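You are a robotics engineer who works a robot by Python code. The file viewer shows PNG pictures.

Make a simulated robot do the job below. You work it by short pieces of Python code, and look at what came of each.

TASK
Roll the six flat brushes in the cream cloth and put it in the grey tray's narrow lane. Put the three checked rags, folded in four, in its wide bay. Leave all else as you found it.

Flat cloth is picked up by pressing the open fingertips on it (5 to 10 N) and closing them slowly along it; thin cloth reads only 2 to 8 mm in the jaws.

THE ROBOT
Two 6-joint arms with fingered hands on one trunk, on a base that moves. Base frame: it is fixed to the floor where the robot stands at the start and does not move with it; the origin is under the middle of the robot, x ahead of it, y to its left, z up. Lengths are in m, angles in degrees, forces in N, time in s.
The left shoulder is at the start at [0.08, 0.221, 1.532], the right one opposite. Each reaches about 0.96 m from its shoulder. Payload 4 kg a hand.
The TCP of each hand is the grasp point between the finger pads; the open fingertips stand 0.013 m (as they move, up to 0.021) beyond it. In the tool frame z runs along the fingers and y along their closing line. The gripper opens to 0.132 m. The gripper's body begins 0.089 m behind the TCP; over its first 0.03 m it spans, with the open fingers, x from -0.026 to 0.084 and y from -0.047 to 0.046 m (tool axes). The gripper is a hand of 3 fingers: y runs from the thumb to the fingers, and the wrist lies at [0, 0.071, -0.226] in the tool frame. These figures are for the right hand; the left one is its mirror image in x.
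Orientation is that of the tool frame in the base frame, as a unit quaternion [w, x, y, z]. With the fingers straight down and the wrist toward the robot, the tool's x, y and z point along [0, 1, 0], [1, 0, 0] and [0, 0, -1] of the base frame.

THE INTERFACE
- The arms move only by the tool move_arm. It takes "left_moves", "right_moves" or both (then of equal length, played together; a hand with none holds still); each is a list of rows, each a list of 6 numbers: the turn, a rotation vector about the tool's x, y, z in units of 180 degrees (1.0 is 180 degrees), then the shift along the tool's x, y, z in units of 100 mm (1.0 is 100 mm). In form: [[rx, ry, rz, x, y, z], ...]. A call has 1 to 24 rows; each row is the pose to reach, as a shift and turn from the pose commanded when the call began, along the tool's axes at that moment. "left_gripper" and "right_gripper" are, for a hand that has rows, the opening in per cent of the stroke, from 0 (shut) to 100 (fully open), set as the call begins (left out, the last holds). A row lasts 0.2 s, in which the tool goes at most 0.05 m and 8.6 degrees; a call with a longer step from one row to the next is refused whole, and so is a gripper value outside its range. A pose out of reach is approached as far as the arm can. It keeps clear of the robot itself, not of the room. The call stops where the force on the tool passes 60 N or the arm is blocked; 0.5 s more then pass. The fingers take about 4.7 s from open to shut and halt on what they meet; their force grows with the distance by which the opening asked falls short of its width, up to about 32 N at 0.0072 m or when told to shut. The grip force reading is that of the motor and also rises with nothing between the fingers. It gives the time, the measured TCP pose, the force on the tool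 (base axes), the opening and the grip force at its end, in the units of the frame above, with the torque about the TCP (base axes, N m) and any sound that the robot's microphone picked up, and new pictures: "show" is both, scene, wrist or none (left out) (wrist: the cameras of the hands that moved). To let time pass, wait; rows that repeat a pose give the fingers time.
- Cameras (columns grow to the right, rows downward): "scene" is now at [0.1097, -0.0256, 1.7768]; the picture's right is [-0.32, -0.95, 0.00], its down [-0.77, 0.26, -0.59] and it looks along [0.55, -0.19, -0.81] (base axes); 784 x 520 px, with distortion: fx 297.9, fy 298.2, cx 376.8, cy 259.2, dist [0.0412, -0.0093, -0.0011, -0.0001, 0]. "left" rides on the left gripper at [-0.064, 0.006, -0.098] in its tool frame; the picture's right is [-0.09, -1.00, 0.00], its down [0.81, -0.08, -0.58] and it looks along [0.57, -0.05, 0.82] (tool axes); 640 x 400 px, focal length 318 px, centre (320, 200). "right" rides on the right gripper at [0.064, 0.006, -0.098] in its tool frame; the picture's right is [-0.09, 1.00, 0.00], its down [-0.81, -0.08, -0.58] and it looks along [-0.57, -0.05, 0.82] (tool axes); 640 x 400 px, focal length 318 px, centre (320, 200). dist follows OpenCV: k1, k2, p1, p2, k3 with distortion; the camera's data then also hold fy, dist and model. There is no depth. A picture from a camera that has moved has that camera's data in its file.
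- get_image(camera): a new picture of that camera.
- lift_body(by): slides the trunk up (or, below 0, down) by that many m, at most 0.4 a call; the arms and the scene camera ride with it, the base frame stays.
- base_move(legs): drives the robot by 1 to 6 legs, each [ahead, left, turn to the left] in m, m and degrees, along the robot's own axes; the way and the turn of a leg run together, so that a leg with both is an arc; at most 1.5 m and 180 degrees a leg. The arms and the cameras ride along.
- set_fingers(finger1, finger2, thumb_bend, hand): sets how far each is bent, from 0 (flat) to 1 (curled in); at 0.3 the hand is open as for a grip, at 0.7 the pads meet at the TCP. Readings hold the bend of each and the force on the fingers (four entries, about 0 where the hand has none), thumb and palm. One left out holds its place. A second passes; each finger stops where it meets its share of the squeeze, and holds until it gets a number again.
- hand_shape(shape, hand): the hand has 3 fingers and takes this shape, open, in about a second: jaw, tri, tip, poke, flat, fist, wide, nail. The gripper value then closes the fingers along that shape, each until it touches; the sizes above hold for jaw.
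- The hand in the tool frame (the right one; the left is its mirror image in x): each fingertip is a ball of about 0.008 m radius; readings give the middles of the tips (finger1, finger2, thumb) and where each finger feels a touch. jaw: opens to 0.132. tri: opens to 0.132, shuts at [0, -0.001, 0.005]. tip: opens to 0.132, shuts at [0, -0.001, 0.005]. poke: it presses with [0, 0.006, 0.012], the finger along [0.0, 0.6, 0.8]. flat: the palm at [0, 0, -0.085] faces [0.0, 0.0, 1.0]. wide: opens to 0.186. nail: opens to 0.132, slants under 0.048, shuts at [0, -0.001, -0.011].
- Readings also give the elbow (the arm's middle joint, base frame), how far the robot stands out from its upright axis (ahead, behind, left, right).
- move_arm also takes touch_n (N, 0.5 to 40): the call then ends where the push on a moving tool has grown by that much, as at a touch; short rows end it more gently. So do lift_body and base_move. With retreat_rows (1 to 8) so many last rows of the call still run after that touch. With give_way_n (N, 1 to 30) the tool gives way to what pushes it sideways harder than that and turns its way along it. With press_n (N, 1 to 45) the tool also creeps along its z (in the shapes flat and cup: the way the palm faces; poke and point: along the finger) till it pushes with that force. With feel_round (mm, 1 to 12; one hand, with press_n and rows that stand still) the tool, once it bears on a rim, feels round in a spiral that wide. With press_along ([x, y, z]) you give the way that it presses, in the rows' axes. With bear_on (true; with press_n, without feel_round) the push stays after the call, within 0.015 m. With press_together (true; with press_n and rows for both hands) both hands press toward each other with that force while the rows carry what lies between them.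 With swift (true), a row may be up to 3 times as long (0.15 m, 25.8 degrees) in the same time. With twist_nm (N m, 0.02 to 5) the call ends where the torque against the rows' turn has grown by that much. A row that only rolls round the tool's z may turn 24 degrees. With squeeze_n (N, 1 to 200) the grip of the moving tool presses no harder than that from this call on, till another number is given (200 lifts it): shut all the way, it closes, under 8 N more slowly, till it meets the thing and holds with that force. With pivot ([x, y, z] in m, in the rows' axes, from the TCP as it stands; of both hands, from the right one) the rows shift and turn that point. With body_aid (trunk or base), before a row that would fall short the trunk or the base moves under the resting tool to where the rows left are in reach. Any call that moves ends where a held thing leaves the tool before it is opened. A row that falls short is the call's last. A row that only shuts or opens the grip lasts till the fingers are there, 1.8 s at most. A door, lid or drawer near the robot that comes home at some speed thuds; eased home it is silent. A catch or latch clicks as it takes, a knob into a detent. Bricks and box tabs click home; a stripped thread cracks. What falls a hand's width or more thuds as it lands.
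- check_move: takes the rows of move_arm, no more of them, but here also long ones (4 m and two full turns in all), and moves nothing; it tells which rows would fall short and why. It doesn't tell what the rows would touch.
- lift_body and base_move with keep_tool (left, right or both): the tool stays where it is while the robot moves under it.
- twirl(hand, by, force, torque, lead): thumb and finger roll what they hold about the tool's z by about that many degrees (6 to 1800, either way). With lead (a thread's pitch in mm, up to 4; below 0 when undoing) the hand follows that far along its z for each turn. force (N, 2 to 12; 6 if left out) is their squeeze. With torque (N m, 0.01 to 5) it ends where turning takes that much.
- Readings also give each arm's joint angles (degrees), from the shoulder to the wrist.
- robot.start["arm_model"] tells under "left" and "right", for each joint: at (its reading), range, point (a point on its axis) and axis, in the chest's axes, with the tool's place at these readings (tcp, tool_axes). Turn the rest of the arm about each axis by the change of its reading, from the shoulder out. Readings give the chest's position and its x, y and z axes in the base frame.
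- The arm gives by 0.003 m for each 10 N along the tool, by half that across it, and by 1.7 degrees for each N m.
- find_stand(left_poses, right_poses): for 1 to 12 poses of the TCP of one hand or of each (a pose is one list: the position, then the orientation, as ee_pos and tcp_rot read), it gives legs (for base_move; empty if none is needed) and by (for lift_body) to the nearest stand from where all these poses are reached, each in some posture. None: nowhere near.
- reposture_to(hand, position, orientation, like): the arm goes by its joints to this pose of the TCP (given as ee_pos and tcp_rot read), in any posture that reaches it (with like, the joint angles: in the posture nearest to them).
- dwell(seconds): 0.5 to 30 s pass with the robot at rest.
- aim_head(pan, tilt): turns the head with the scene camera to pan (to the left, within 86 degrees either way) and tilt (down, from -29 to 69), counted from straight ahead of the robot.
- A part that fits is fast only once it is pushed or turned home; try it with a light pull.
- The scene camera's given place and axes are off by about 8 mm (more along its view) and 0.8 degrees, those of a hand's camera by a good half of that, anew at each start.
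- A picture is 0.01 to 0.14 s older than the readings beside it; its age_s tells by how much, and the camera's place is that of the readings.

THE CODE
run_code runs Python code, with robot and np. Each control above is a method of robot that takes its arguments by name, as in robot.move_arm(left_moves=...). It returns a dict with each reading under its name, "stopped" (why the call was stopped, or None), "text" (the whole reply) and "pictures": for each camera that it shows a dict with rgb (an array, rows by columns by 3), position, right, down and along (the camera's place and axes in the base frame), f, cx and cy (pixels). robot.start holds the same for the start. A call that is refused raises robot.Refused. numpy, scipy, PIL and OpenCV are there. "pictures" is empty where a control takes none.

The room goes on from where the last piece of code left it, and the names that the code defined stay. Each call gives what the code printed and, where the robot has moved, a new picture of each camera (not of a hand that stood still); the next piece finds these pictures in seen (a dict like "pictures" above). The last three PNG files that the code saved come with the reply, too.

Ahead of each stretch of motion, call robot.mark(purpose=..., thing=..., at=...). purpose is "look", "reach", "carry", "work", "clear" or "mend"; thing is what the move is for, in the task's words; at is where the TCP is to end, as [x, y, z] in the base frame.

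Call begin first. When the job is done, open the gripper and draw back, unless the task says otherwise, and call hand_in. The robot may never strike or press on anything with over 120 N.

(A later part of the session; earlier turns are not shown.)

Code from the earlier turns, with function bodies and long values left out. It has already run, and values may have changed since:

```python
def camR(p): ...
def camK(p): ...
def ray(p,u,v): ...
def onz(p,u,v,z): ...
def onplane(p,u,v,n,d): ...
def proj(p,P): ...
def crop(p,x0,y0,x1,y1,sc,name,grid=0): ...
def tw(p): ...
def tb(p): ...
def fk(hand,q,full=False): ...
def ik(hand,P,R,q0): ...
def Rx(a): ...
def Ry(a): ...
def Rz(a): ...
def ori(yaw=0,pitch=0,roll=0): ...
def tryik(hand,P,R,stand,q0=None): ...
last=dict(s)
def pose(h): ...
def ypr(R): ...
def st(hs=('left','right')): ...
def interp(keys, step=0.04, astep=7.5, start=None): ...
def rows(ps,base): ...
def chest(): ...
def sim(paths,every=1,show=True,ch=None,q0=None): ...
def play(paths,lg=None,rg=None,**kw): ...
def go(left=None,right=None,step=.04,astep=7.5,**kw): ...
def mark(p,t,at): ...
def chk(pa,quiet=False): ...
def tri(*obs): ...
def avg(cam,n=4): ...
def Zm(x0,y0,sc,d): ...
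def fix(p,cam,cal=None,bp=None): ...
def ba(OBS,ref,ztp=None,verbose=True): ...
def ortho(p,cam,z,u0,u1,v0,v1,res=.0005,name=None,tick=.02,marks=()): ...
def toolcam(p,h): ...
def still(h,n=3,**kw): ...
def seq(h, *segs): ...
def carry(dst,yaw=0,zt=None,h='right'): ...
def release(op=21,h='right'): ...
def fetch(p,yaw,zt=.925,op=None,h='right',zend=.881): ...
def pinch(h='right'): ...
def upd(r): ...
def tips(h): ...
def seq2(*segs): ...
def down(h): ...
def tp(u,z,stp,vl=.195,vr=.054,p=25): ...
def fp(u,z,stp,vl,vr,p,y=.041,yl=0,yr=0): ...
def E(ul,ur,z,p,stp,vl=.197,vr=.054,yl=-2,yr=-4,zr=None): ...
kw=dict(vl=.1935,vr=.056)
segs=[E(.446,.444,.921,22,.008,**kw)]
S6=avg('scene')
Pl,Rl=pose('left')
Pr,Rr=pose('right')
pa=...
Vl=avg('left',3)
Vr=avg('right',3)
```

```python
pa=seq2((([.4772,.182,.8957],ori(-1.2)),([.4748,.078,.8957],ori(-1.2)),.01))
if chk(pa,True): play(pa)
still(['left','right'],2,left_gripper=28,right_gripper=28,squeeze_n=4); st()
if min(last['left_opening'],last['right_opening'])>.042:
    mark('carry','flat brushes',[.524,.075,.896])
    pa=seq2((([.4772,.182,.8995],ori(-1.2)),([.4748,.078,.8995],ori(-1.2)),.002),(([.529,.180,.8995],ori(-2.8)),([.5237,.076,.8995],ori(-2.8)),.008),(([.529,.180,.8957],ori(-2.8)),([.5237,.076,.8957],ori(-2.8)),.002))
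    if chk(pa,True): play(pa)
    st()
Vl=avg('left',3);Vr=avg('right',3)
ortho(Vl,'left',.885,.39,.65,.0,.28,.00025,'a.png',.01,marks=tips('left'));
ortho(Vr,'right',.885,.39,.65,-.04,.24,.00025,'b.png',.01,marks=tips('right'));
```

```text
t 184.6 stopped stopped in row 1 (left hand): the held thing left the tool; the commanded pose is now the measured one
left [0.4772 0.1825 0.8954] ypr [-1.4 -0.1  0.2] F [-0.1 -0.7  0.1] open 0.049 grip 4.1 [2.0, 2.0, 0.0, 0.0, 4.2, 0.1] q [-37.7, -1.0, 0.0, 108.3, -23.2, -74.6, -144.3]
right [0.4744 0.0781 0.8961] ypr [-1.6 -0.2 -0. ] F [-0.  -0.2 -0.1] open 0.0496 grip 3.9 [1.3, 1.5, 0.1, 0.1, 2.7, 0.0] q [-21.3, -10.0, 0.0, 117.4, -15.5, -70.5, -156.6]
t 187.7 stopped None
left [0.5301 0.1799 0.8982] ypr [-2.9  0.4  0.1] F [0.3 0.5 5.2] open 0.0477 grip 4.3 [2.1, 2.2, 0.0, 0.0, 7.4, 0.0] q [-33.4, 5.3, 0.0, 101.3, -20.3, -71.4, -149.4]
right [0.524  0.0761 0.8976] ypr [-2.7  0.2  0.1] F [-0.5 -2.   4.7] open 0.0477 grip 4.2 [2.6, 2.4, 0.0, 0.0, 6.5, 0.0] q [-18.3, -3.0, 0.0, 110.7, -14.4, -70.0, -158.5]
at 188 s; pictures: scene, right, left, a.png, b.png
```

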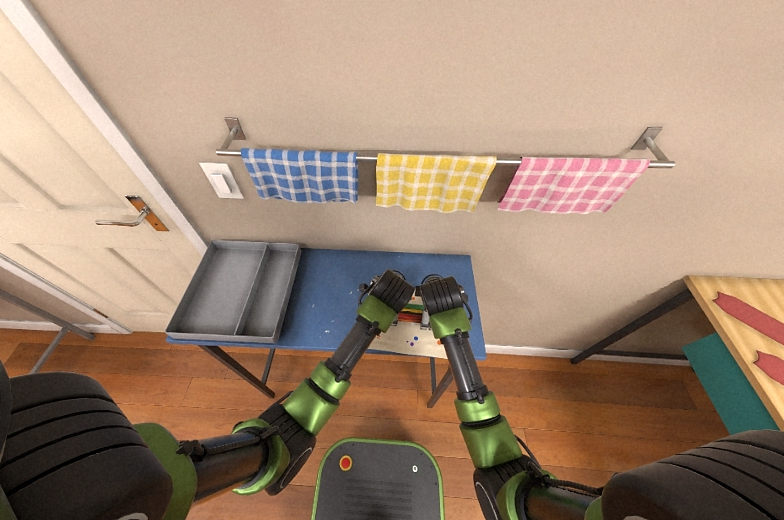

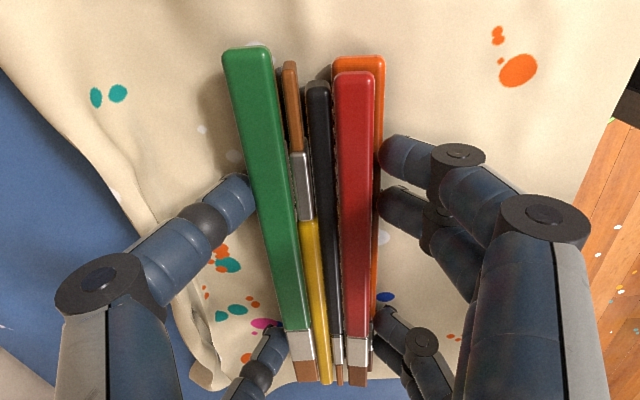

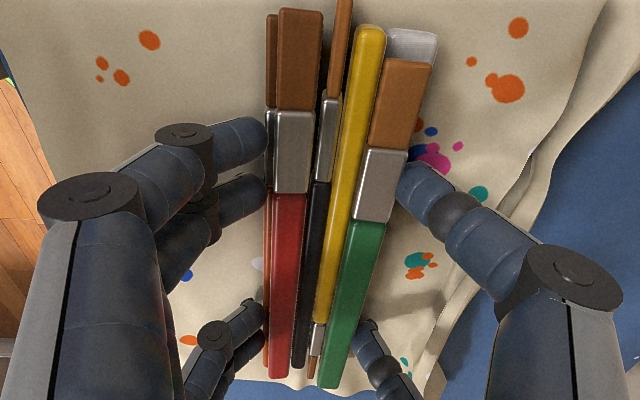

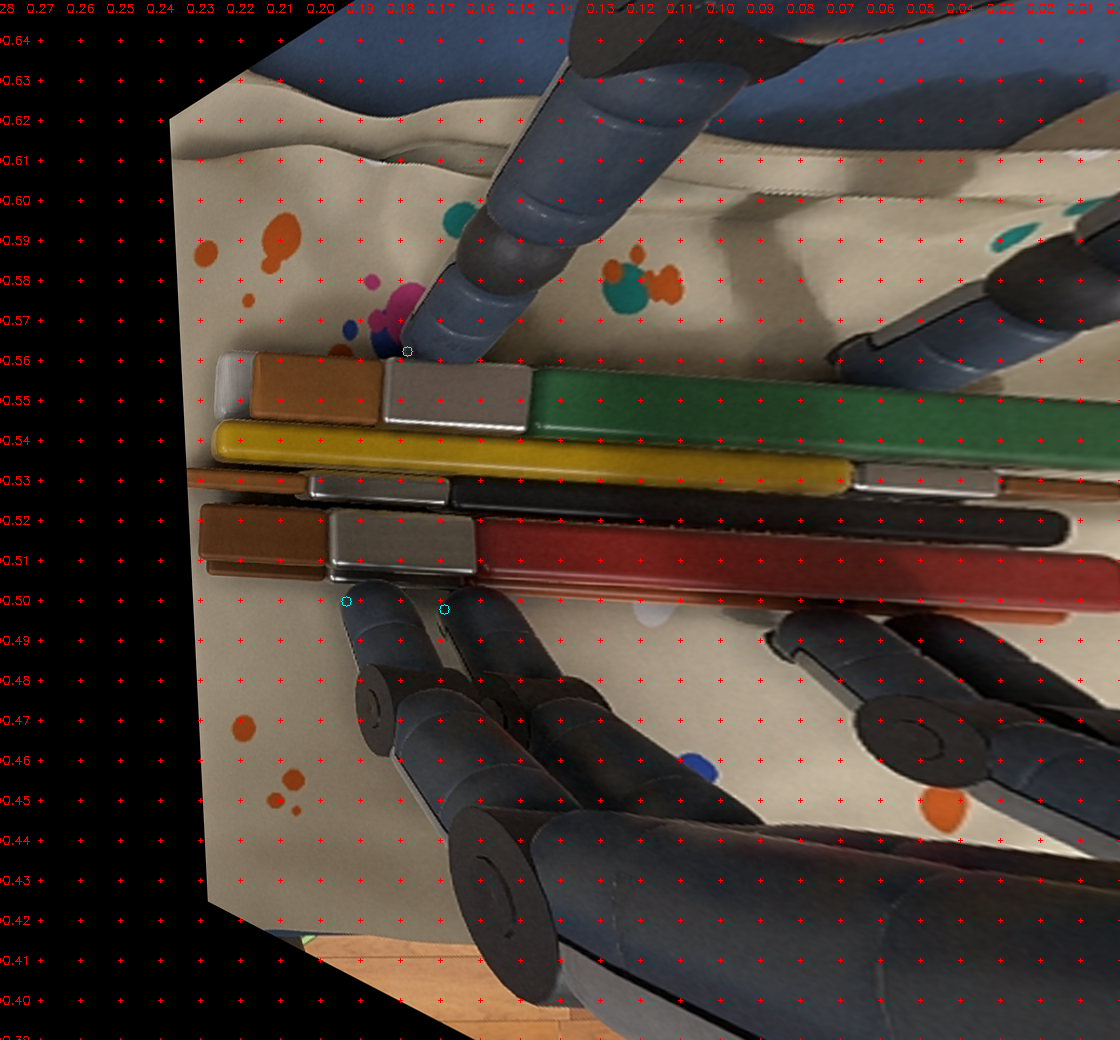

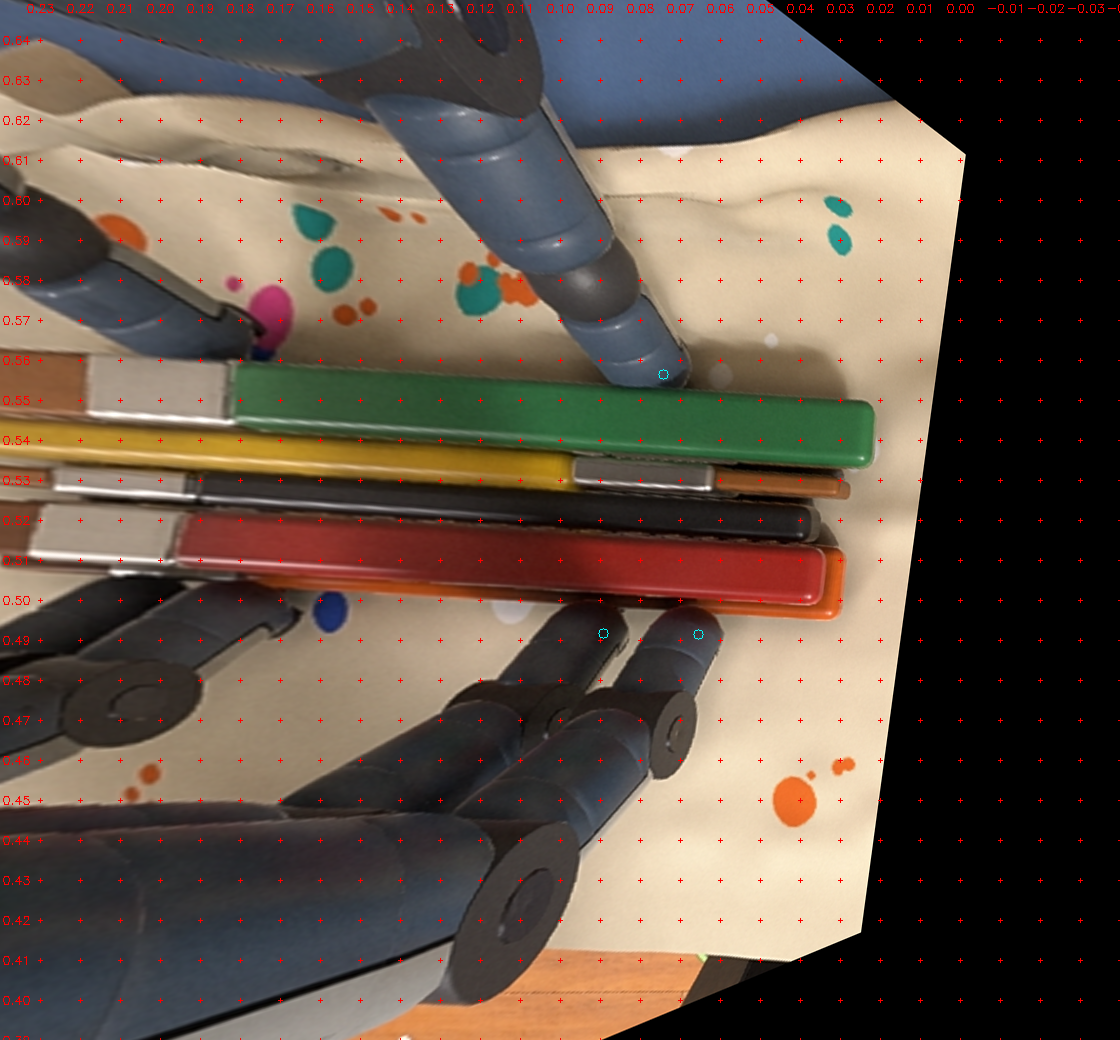

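```python
mark('clear','flat brushes',[.52,.07,.93])
still(['left','right'],1,left_gripper=47,right_gripper=47)
Pl,Rl=pose('left');Pr,Rr=pose('right')
pa=seq2(((Pl+[0,0,.028],Rl),(Pr+[0,0,.028],Rr),.01)); play(pa)
def fq(ul,ur,z,stp,p=37,y=.0345,vl=.192,vr=.056,yl=-2,yr=-3):
    o=ori(0,p)@np.array([0,y,.005])
    return (([ul-o[0],vl,z-o[2]],ori(yl,p)),([ur-o[0],vr,z-o[2]],ori(yr,p)),stp)
mark('work','cream cloth',[.45,.056,.912])
pa=seq2(fq(.455,.455,.912,.02),fq(.445,.444,.892,.008))
print(chk(seq2(fq(.445,.444,.892,.05),fq(.377,.375,.855,.02),fq(.40,.40,.855,.02))))
if chk(pa,True): play(pa,lg=40,rg=40)
still(['left','right'],4,press_n=5,press_along=down('right')); st(); print(tips('left'),tips('right'))
```

```text
every row is in reach
left fingertips at the last pose, as now bent (base frame): [[0.444, 0.059, 0.853], [0.434, 0.037, 0.852], [0.497, 0.025, 0.901]]
right fingertips at the last pose, as now bent (base frame): [[0.388, -0.09, 0.852], [0.397, -0.068, 0.852], [0.45, -0.104, 0.9]]
True
t 195.3 stopped None
left [0.4683 0.1919 0.9112] ypr [-1.8 37.1 -0.2] F [ 0.2 -0.   4.5] open 0.0512 grip 0.1 [0.0, 0.1, 0.0, 0.0, 0.1, 0.0] q [-52.8, -17.2, 0.0, 111.2, -70.8, -53.8, -105.8]
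right [0.4672 0.0562 0.9119] ypr [-3.  36.9 -0.3] F [-7.  -0.3  3. ] open 0.0518 grip 0.1 [0.1, 0.0, 0.0, 0.0, 0.1, 0.0] q [-29.9, -30.1, 0.0, 120.1, -66.3, -34.3, -108.2]
[[0.4461 0.2048 0.8881]
 [0.4454 0.1808 0.8877]
 [0.4994 0.1914 0.9281]] [[0.4432 0.0457 0.8882]
 [0.4439 0.069  0.8883]
 [0.4978 0.0549 0.9297]]
at 195 s; pictures: scene, right, left
```

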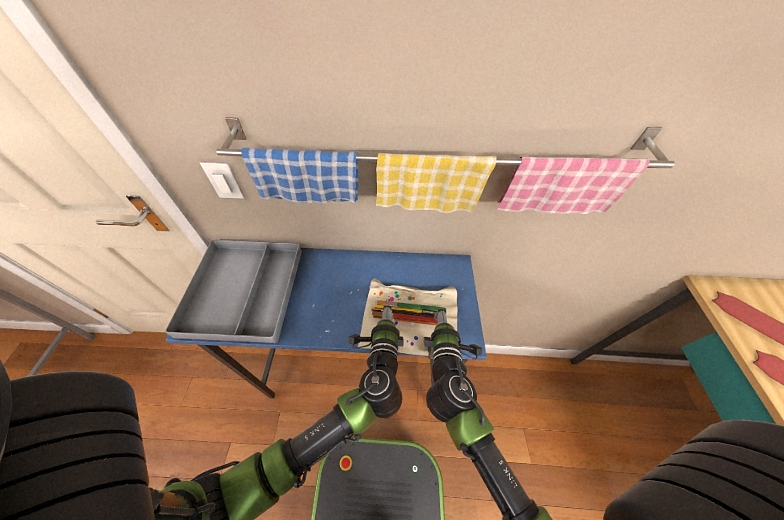

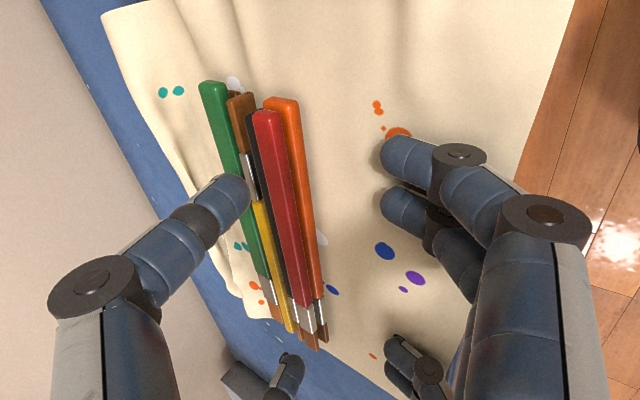

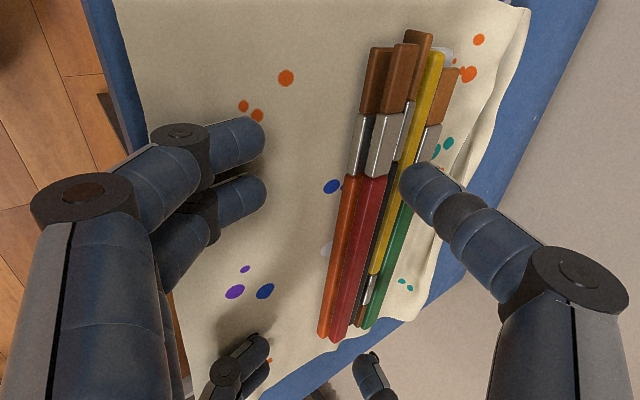

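```python
Pl,Rl=pose('left');Pr,Rr=pose('right')
pa=seq2(((Pl-[.024,0,0],Rl),(Pr-[.019,0,0],Rr),.006))
play(pa,press_n=5,press_along=down('right')); print(tips('left'),tips('right'))
mark('reach','cream cloth',[.40,.056,.895])
pa=seq2(fq(.421,.424,.901,.007),fq(.385,.385,.899,.013),fq(.373,.373,.875,.013))
if chk(pa,True): play(pa)
st(); print(tips('left'),tips('right'))
Vl=fix(avg('left',2),'left');Vr=fix(avg('right',2),'right');Sx=fix(avg('scene',2),'scene')
ortho(Sx,None,.875,.36,.68,-.06,.30,.0004,'c.png');
```

```text
[[0.4229 0.2039 0.8879]
 [0.423  0.1804 0.8876]
 [0.4772 0.1911 0.9289]] [[0.4253 0.0462 0.888 ]
 [0.426  0.0695 0.8881]
 [0.4799 0.0554 0.9297]]
t 199.5 stopped None
left [0.3968 0.1929 0.8964] ypr [-2.2 37.   0.4] F [ 0.5 -0.4 -0.7] open 0.0534 grip 0.0 [0.1, 0.0, 0.0, 0.0, 0.1, 0.0] q [-67.0, -22.7, 0.0, 112.8, -75.8, -66.2, -97.7]
right [0.3969 0.0556 0.8979] ypr [-2.9 36.9 -0.1] F [-6.5 -0.4  0.6] open 0.0534 grip 0.0 [0.1, 0.1, 0.1, 0.0, 0.0, 0.0] q [-45.6, -38.7, 0.0, 121.7, -78.6, -47.3, -90.9]
[[0.3727 0.206  0.8714]
 [0.3709 0.1822 0.8713]
 [0.4279 0.192  0.9132]] [[0.3723 0.0462 0.8728]
 [0.3731 0.0694 0.873 ]
 [0.4275 0.0544 0.9157]]
at 199 s; pictures: scene, right, left, c.png
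```

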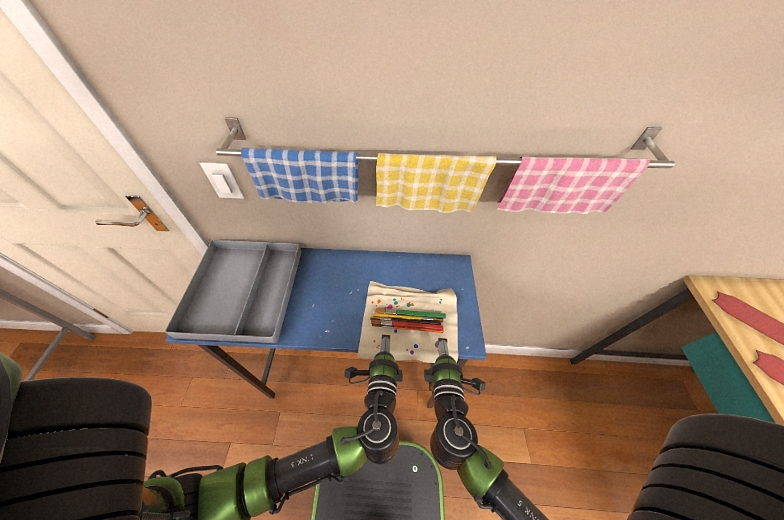

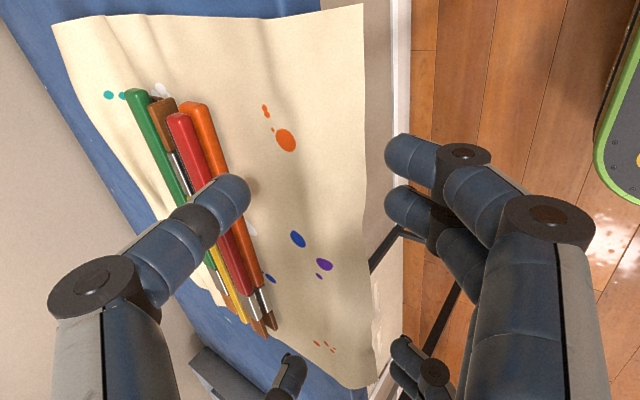

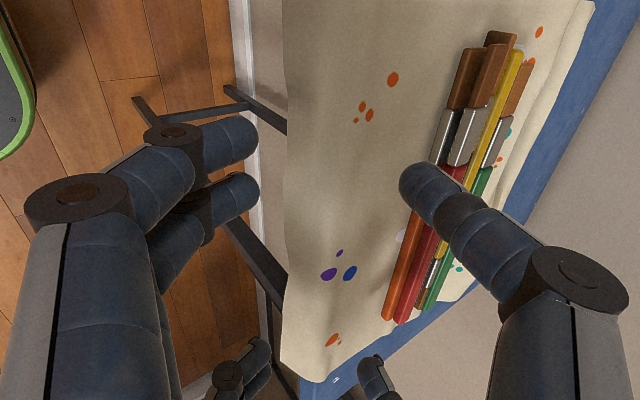

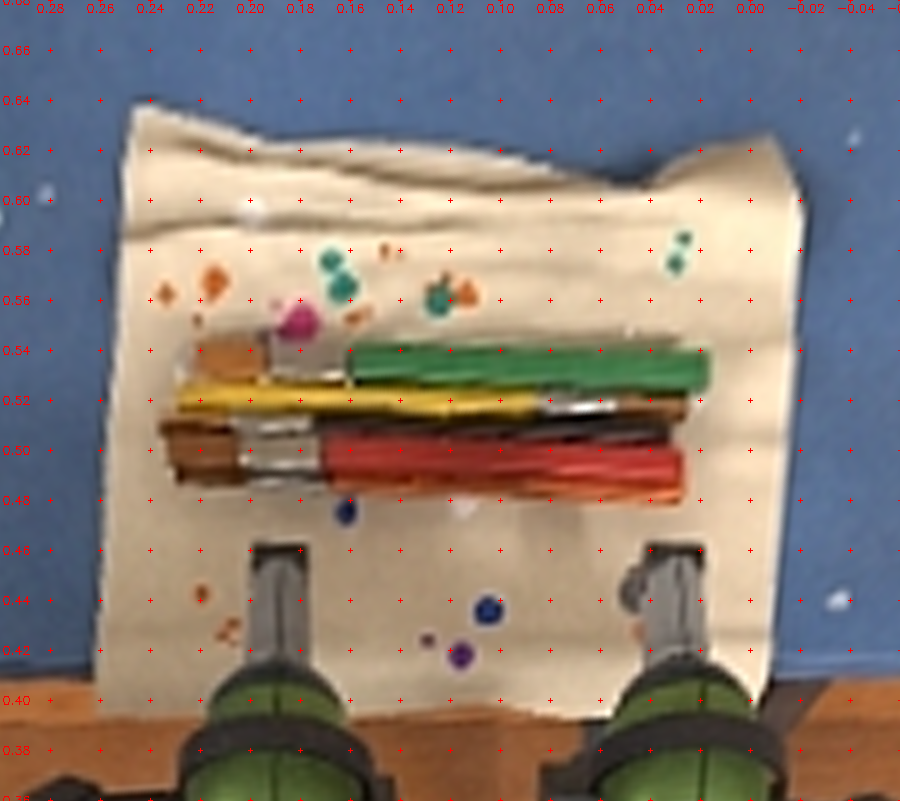

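```python
def f1(u,z,stp): return fq(u,u,z,stp)
mark('work','cream cloth',[.445,.056,.92])
pa=seq2(f1(.376,.857,.009),f1(.397,.856,.008),f1(.4025,.864,.01),f1(.4025,.879,.008),f1(.406,.888,.01),f1(.414,.893,.01),f1(.420,.898,.008))
if chk(pa,True): play(pa)
st(); print(tips('left'),tips('right'))
```

```text
t 202.7 stopped None
left [0.4447 0.1921 0.9227] ypr [-2.  37.1  0. ] F [ 0.8 -0.1 -1.1] open 0.0534 grip 0.1 [0.0, 0.1, 0.1, 0.1, 0.1, 0.0] q [-57.1, -19.5, 0.0, 114.9, -71.1, -58.1, -106.1]
right [0.4452 0.0559 0.9229] ypr [-3.  37.1  0.3] F [-7.  -0.5  0.3] open 0.0534 grip 0.1 [0.0, 0.0, 0.0, 0.0, 0.0, 0.0] q [-33.7, -33.6, 0.0, 123.5, -68.6, -37.7, -105.1]
[[0.4206 0.205  0.8976]
 [0.4188 0.1811 0.8976]
 [0.4758 0.1914 0.9396]] [[0.4208 0.0467 0.8976]
 [0.4215 0.0699 0.898 ]
 [0.4757 0.0545 0.9408]]
at 203 s; pictures: scene, right, left
```

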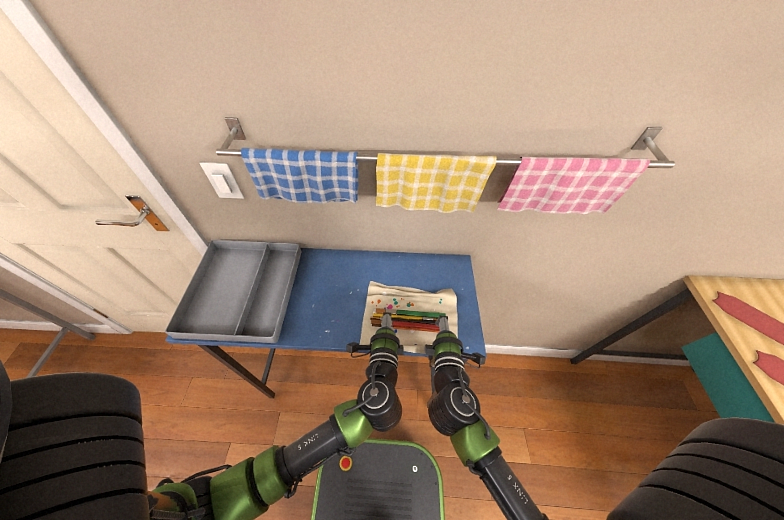

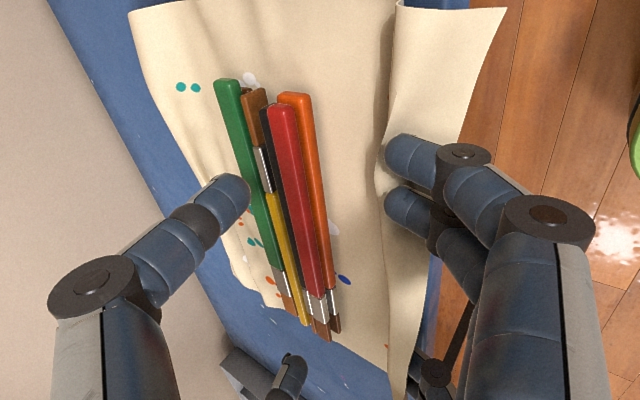

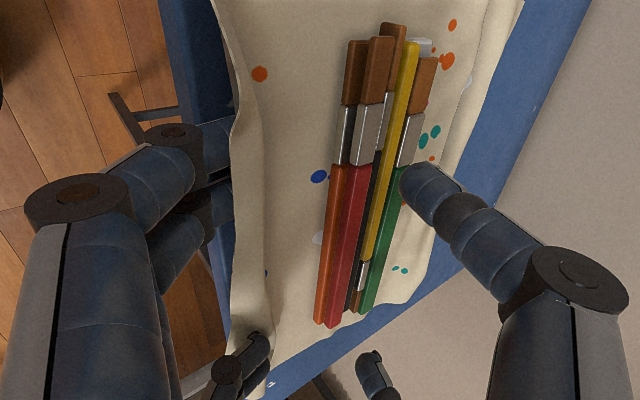

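```python
Vl=avg('left',3);Vr=avg('right',3)
crop(Vl,140,0,440,400,3,'a.png',20); crop(Vr,260,0,560,400,3,'b.png',20)
```

```text
at 203 s; pictures: a.png, b.png
```

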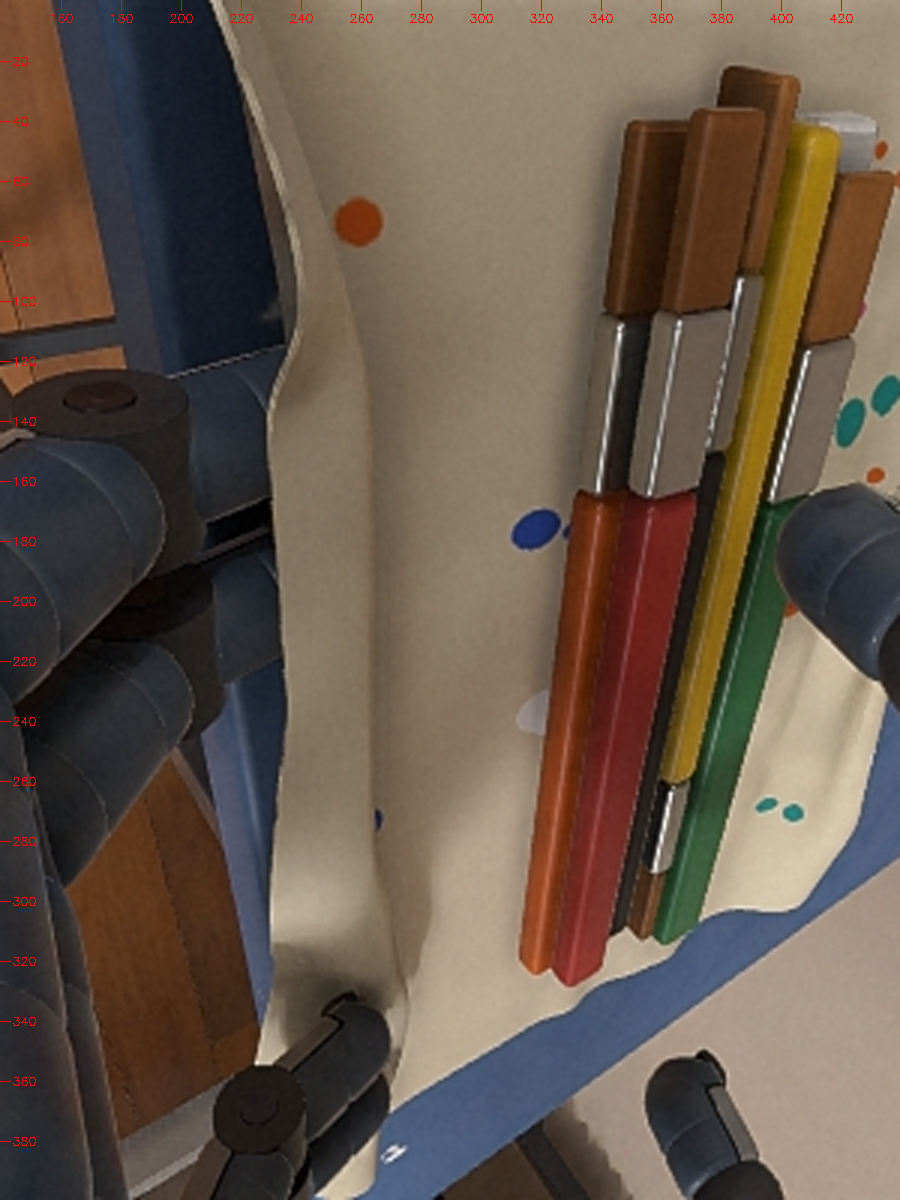

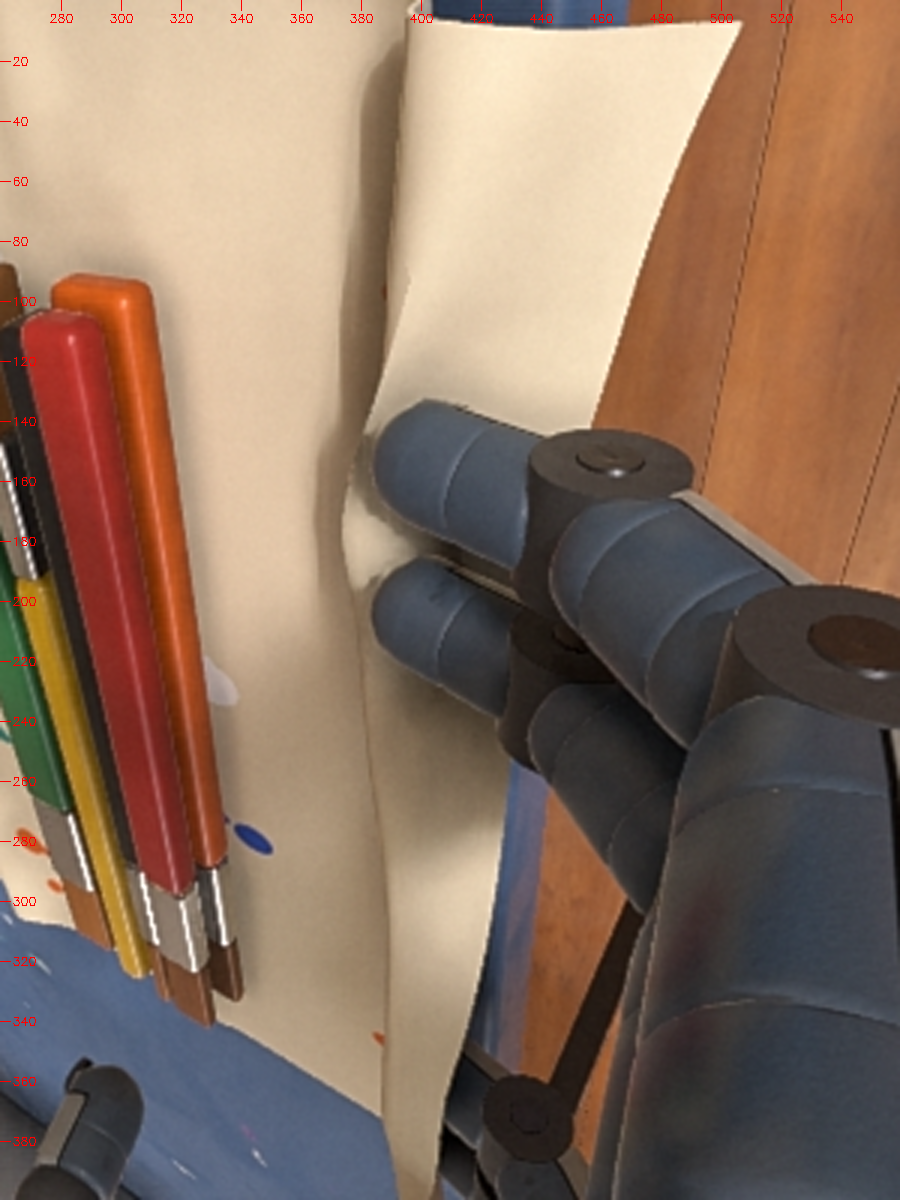

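```python
def fpos(u,v,z,y,yaw,p=37):
    R=ori(yaw,p); return (np.array([u,v,z])-R@np.array([0,y,.005]),R)
mark('mend','cream cloth',[.40,.056,.88])
pa=seq2((fpos(.421,.1925,.899,.018,-2),fpos(.385,.056,.898,.041,-3),.007),(fpos(.423,.1925,.899,.003,-2),fpos(.370,.056,.872,.041,-3),.006))
print(len(pa['left']))
if chk(pa,True): play(pa,lg=0,rg=50,squeeze_n=200)
st(); print(tips('left'),tips('right'))
```

```text
11
t 205.5 stopped None
left [0.4218 0.1922 0.9053] ypr [-2.  36.5  0. ] F [ 0.8 -0.8 -1.1] open 0.0 grip 16.6 [0.0, 0.0, 0.0, 0.1, 0.0, 0.0] q [-61.3, -21.2, 0.0, 113.5, -73.3, -61.3, -101.5]
right [0.3998 0.0536 0.9003] ypr [-3.  37.2 -0.2] F [-5.8 -0.2  0.7] open 0.0656 grip 0.0 [0.0, 0.0, 0.0, 0.0, 0.0, 0.0] q [-44.4, -38.7, 0.0, 121.9, -78.7, -46.3, -91.3]
[[0.4239 0.2042 0.8984]
 [0.4223 0.1802 0.8971]
 [0.4318 0.1917 0.905 ]] [[0.3693 0.0438 0.8703]
 [0.3704 0.0674 0.8721]
 [0.4362 0.0519 0.9218]]
at 206 s; pictures: scene, right, left
```

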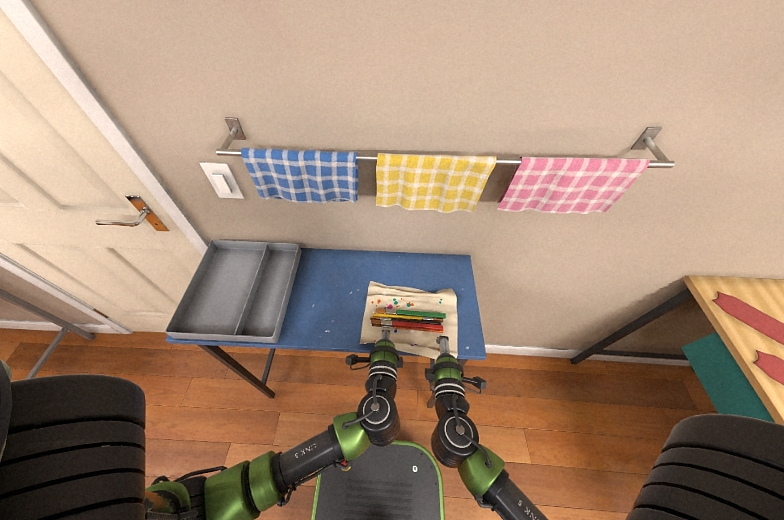

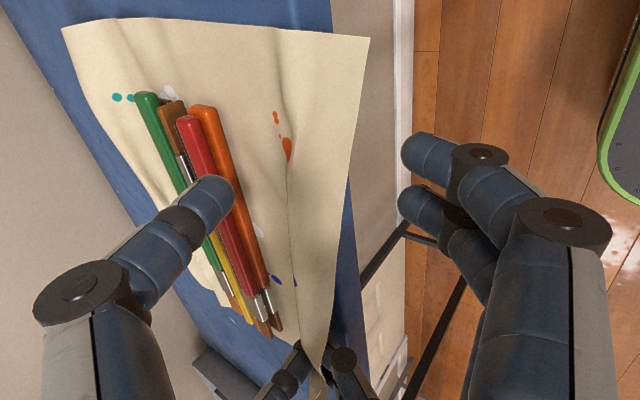

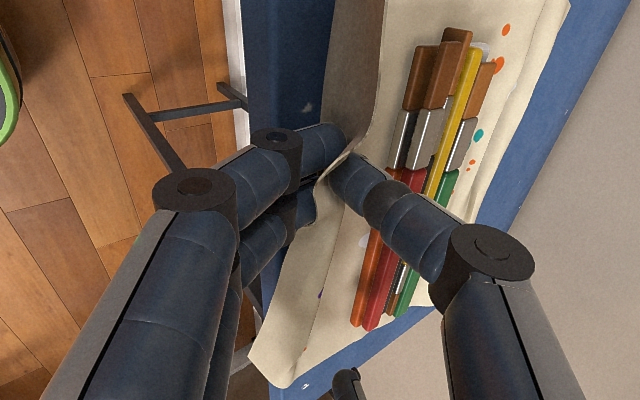

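```python
Vl=fix(avg('left',2),'left');Vr=fix(avg('right',2),'right');Sx=fix(avg('scene',2),'scene')
print('NR corner',tri((Vr,369.5,37),(Vl,247.5,352)))
def edge_pts(pA,pxs,pB,a,b):
    o,r1=ray(pB,*a); _,r2=ray(pB,*b); n=np.cross(r1,r2); n/=np.linalg.norm(n)
    return [tw(onplane(pA,u,v,n,n@o)) for u,v in pxs]
print(edge_pts(Vr,[(358,110),(348,180),(338,260)],Vl,(248,351),(300,235)))
crop(Vr,240,0,480,400,3,'b.png',20);crop(Vl,200,100,440,400,3,'a.png',20)
```

```text
NR corner (array([0.4021, 0.0062, 0.8497]), [2.1, 1.1])
[array([0.4075, 0.0353, 0.8553]), array([0.4094, 0.0674, 0.8661]), array([0.4102, 0.1101, 0.8819])]
at 206 s; pictures: b.png, a.png
```

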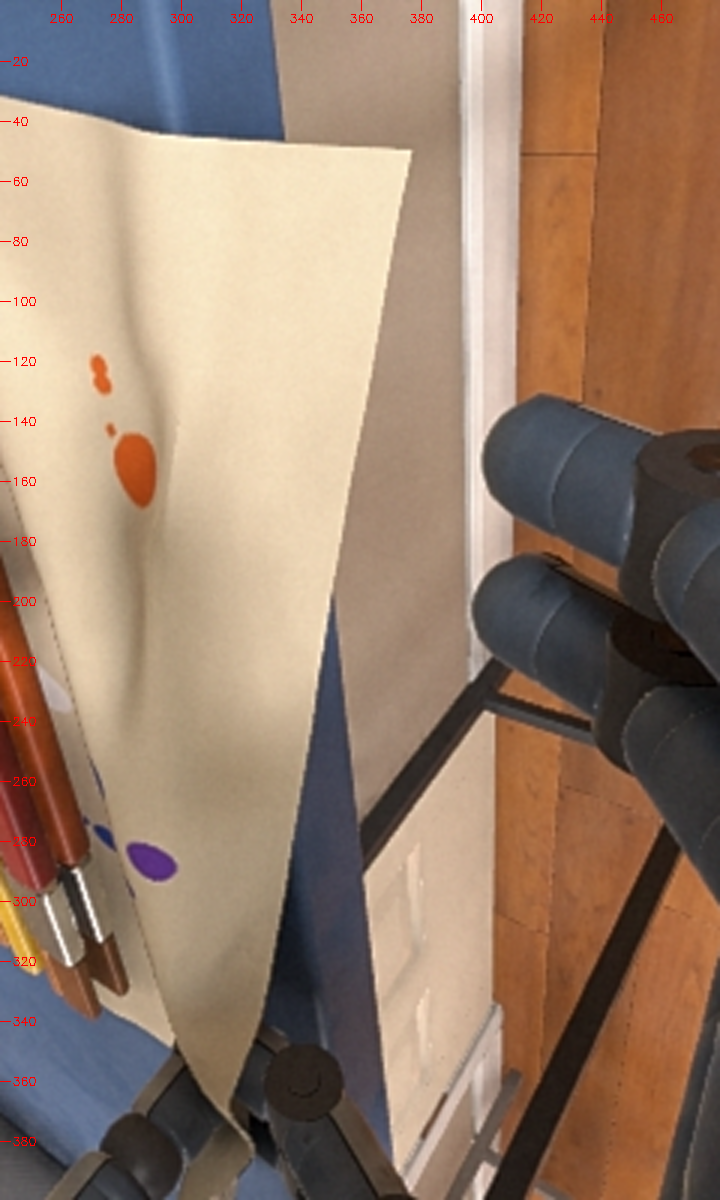

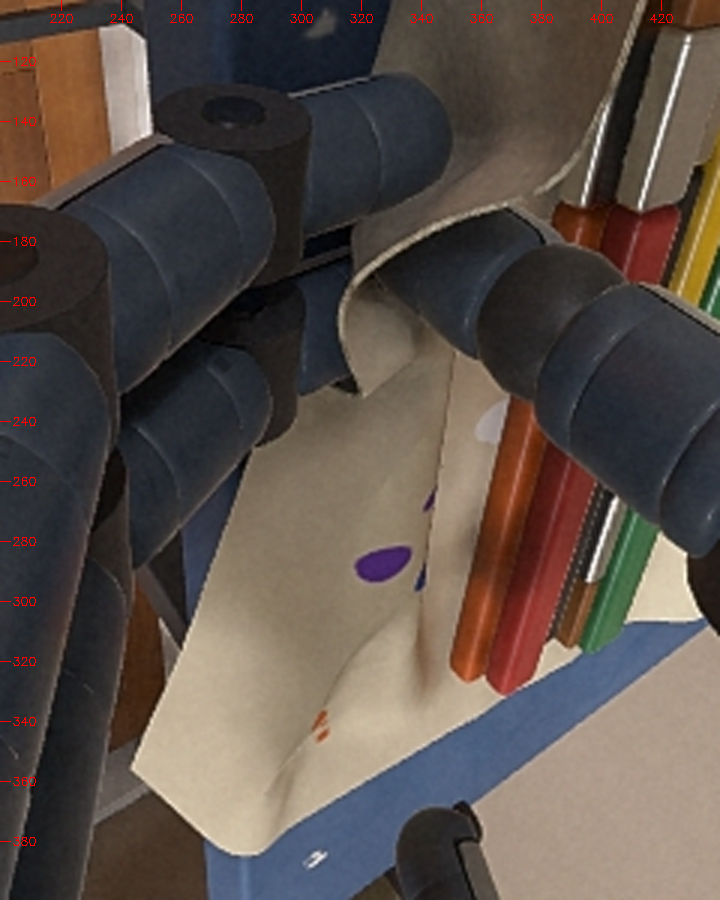

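```python
def Ep(u,v,z,yaw,p): 
    R=ori(yaw,p); return (np.array([u,v,z])-R@np.array([0,0,.005]),R)
mark('work','cream cloth',[.44,.192,.95])
pa=seq('left',(*Ep(.418,.192,.920,-2,33),.008),(*Ep(.438,.192,.947,-2,25),.009))
if chk(pa,True): play(pa)
st(); print(tips('left'))
```

```text
t 208.8 stopped None
left [0.4363 0.1922 0.9513] ypr [-2.  25.2  0. ] F [ 0.3  0.1 -1.1] open 0.0 grip 32.0 [0.0, 0.0, 0.1, 0.0, 0.0, 0.0] q [-52.8, -16.4, 0.0, 123.5, -51.3, -65.1, -125.7]
right [0.4    0.0536 0.9002] ypr [-3.  37.2 -0.2] F [-6.1 -0.3  0.8] open 0.0656 grip 0.1 [0.0, 0.0, 0.0, 0.0, 0.1, 0.0] q [-44.4, -38.7, 0.0, 121.9, -78.6, -46.3, -91.4]
[[0.4372 0.2043 0.9451]
 [0.4374 0.18   0.9462]
 [0.4423 0.1919 0.9512]]
at 209 s; pictures: scene, left
```

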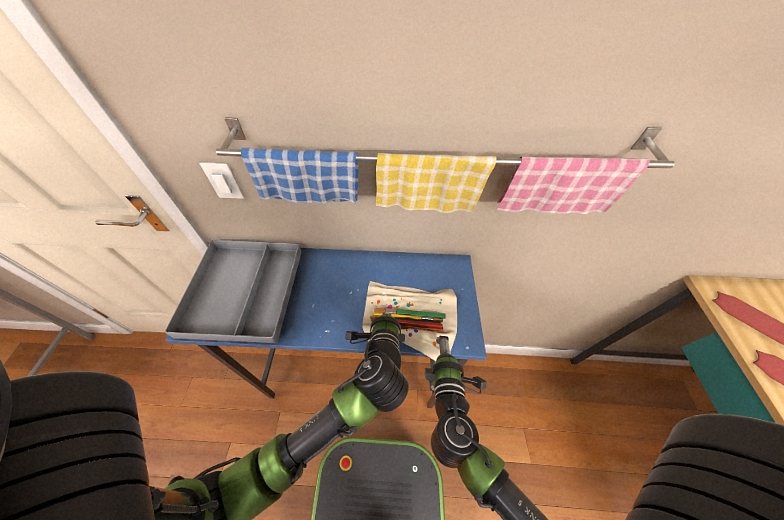

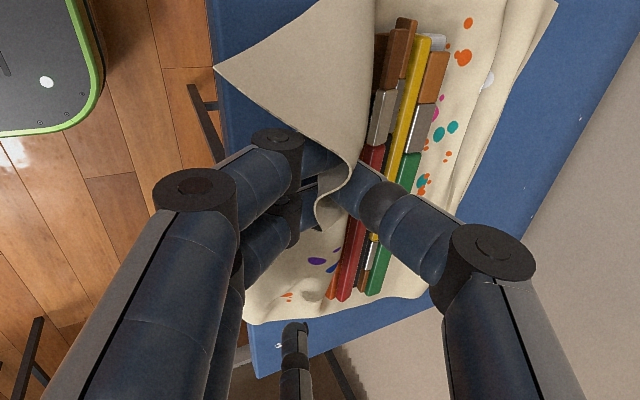

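```python
Vl=fix(avg('left',2),'left');Vr=fix(avg('right',2),'right');Sx=fix(avg('scene',3),'scene')
crop(Vr,100,0,500,400,3,'b.png',20);crop(Sx,380,300,480,380,10,'a.png',10)
```

```text
at 209 s; pictures: b.png, a.png
```

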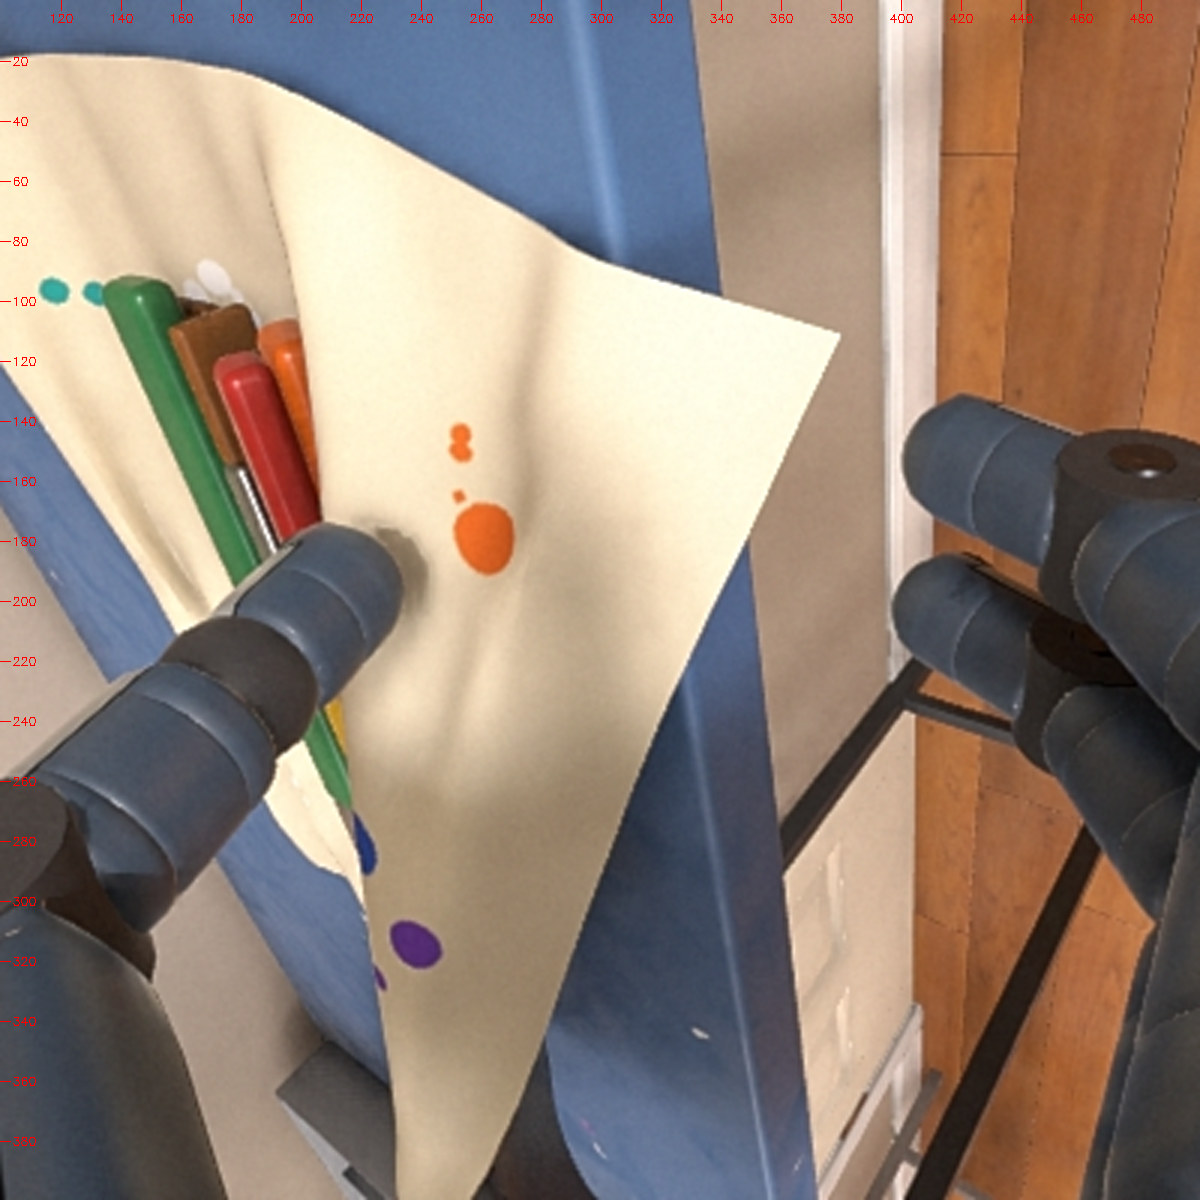

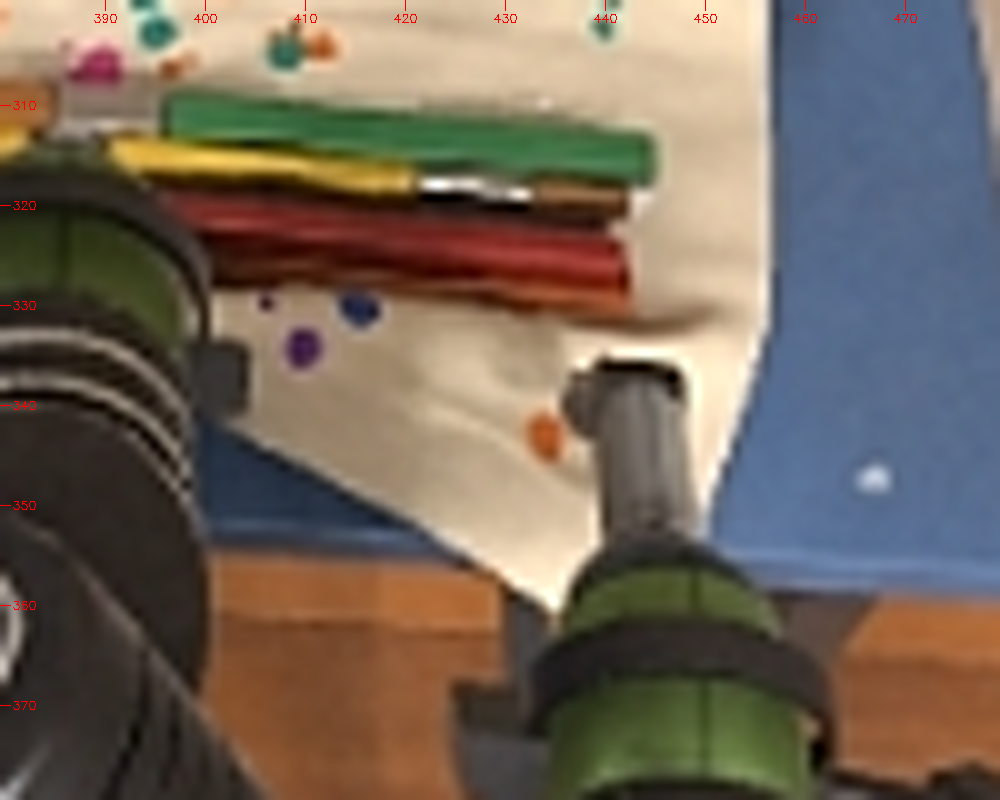

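```python
import inspect
st()
print(tips('left')); print(tips('right'))
from PIL import Image
Image.fromarray(Sx['rgb'].astype(np.uint8)).resize((1568,1040),Image.LANCZOS).save('/tmp/a_scene.png')
Image.fromarray(Vr['rgb'].astype(np.uint8)).resize((1280,800),Image.LANCZOS).save('/tmp/a_right.png')
Image.fromarray(Vl['rgb'].astype(np.uint8)).resize((1280,800),Image.LANCZOS).save('/tmp/a_left.png')
```

```text
t 208.8 stopped None
left [0.4363 0.1922 0.9513] ypr [-2.  25.2  0. ] F [ 0.3  0.1 -1.1] open 0.0 grip 32.0 [0.0, 0.0, 0.1, 0.0, 0.0, 0.0] q [-52.8, -16.4, 0.0, 123.5, -51.3, -65.1, -125.7]
right [0.4    0.0536 0.9002] ypr [-3.  37.2 -0.2] F [-6.1 -0.3  0.8] open 0.0656 grip 0.1 [0.0, 0.0, 0.0, 0.0, 0.1, 0.0] q [-44.4, -38.7, 0.0, 121.9, -78.6, -46.3, -91.4]
[[0.4372 0.2043 0.9451]
 [0.4374 0.18   0.9462]
 [0.4423 0.1919 0.9512]]
[[0.3695 0.0437 0.8702]
 [0.3705 0.0674 0.872 ]
 [0.4363 0.0518 0.9217]]
at 209 s; pictures: a_scene.png, a_right.png, a_left.png
```

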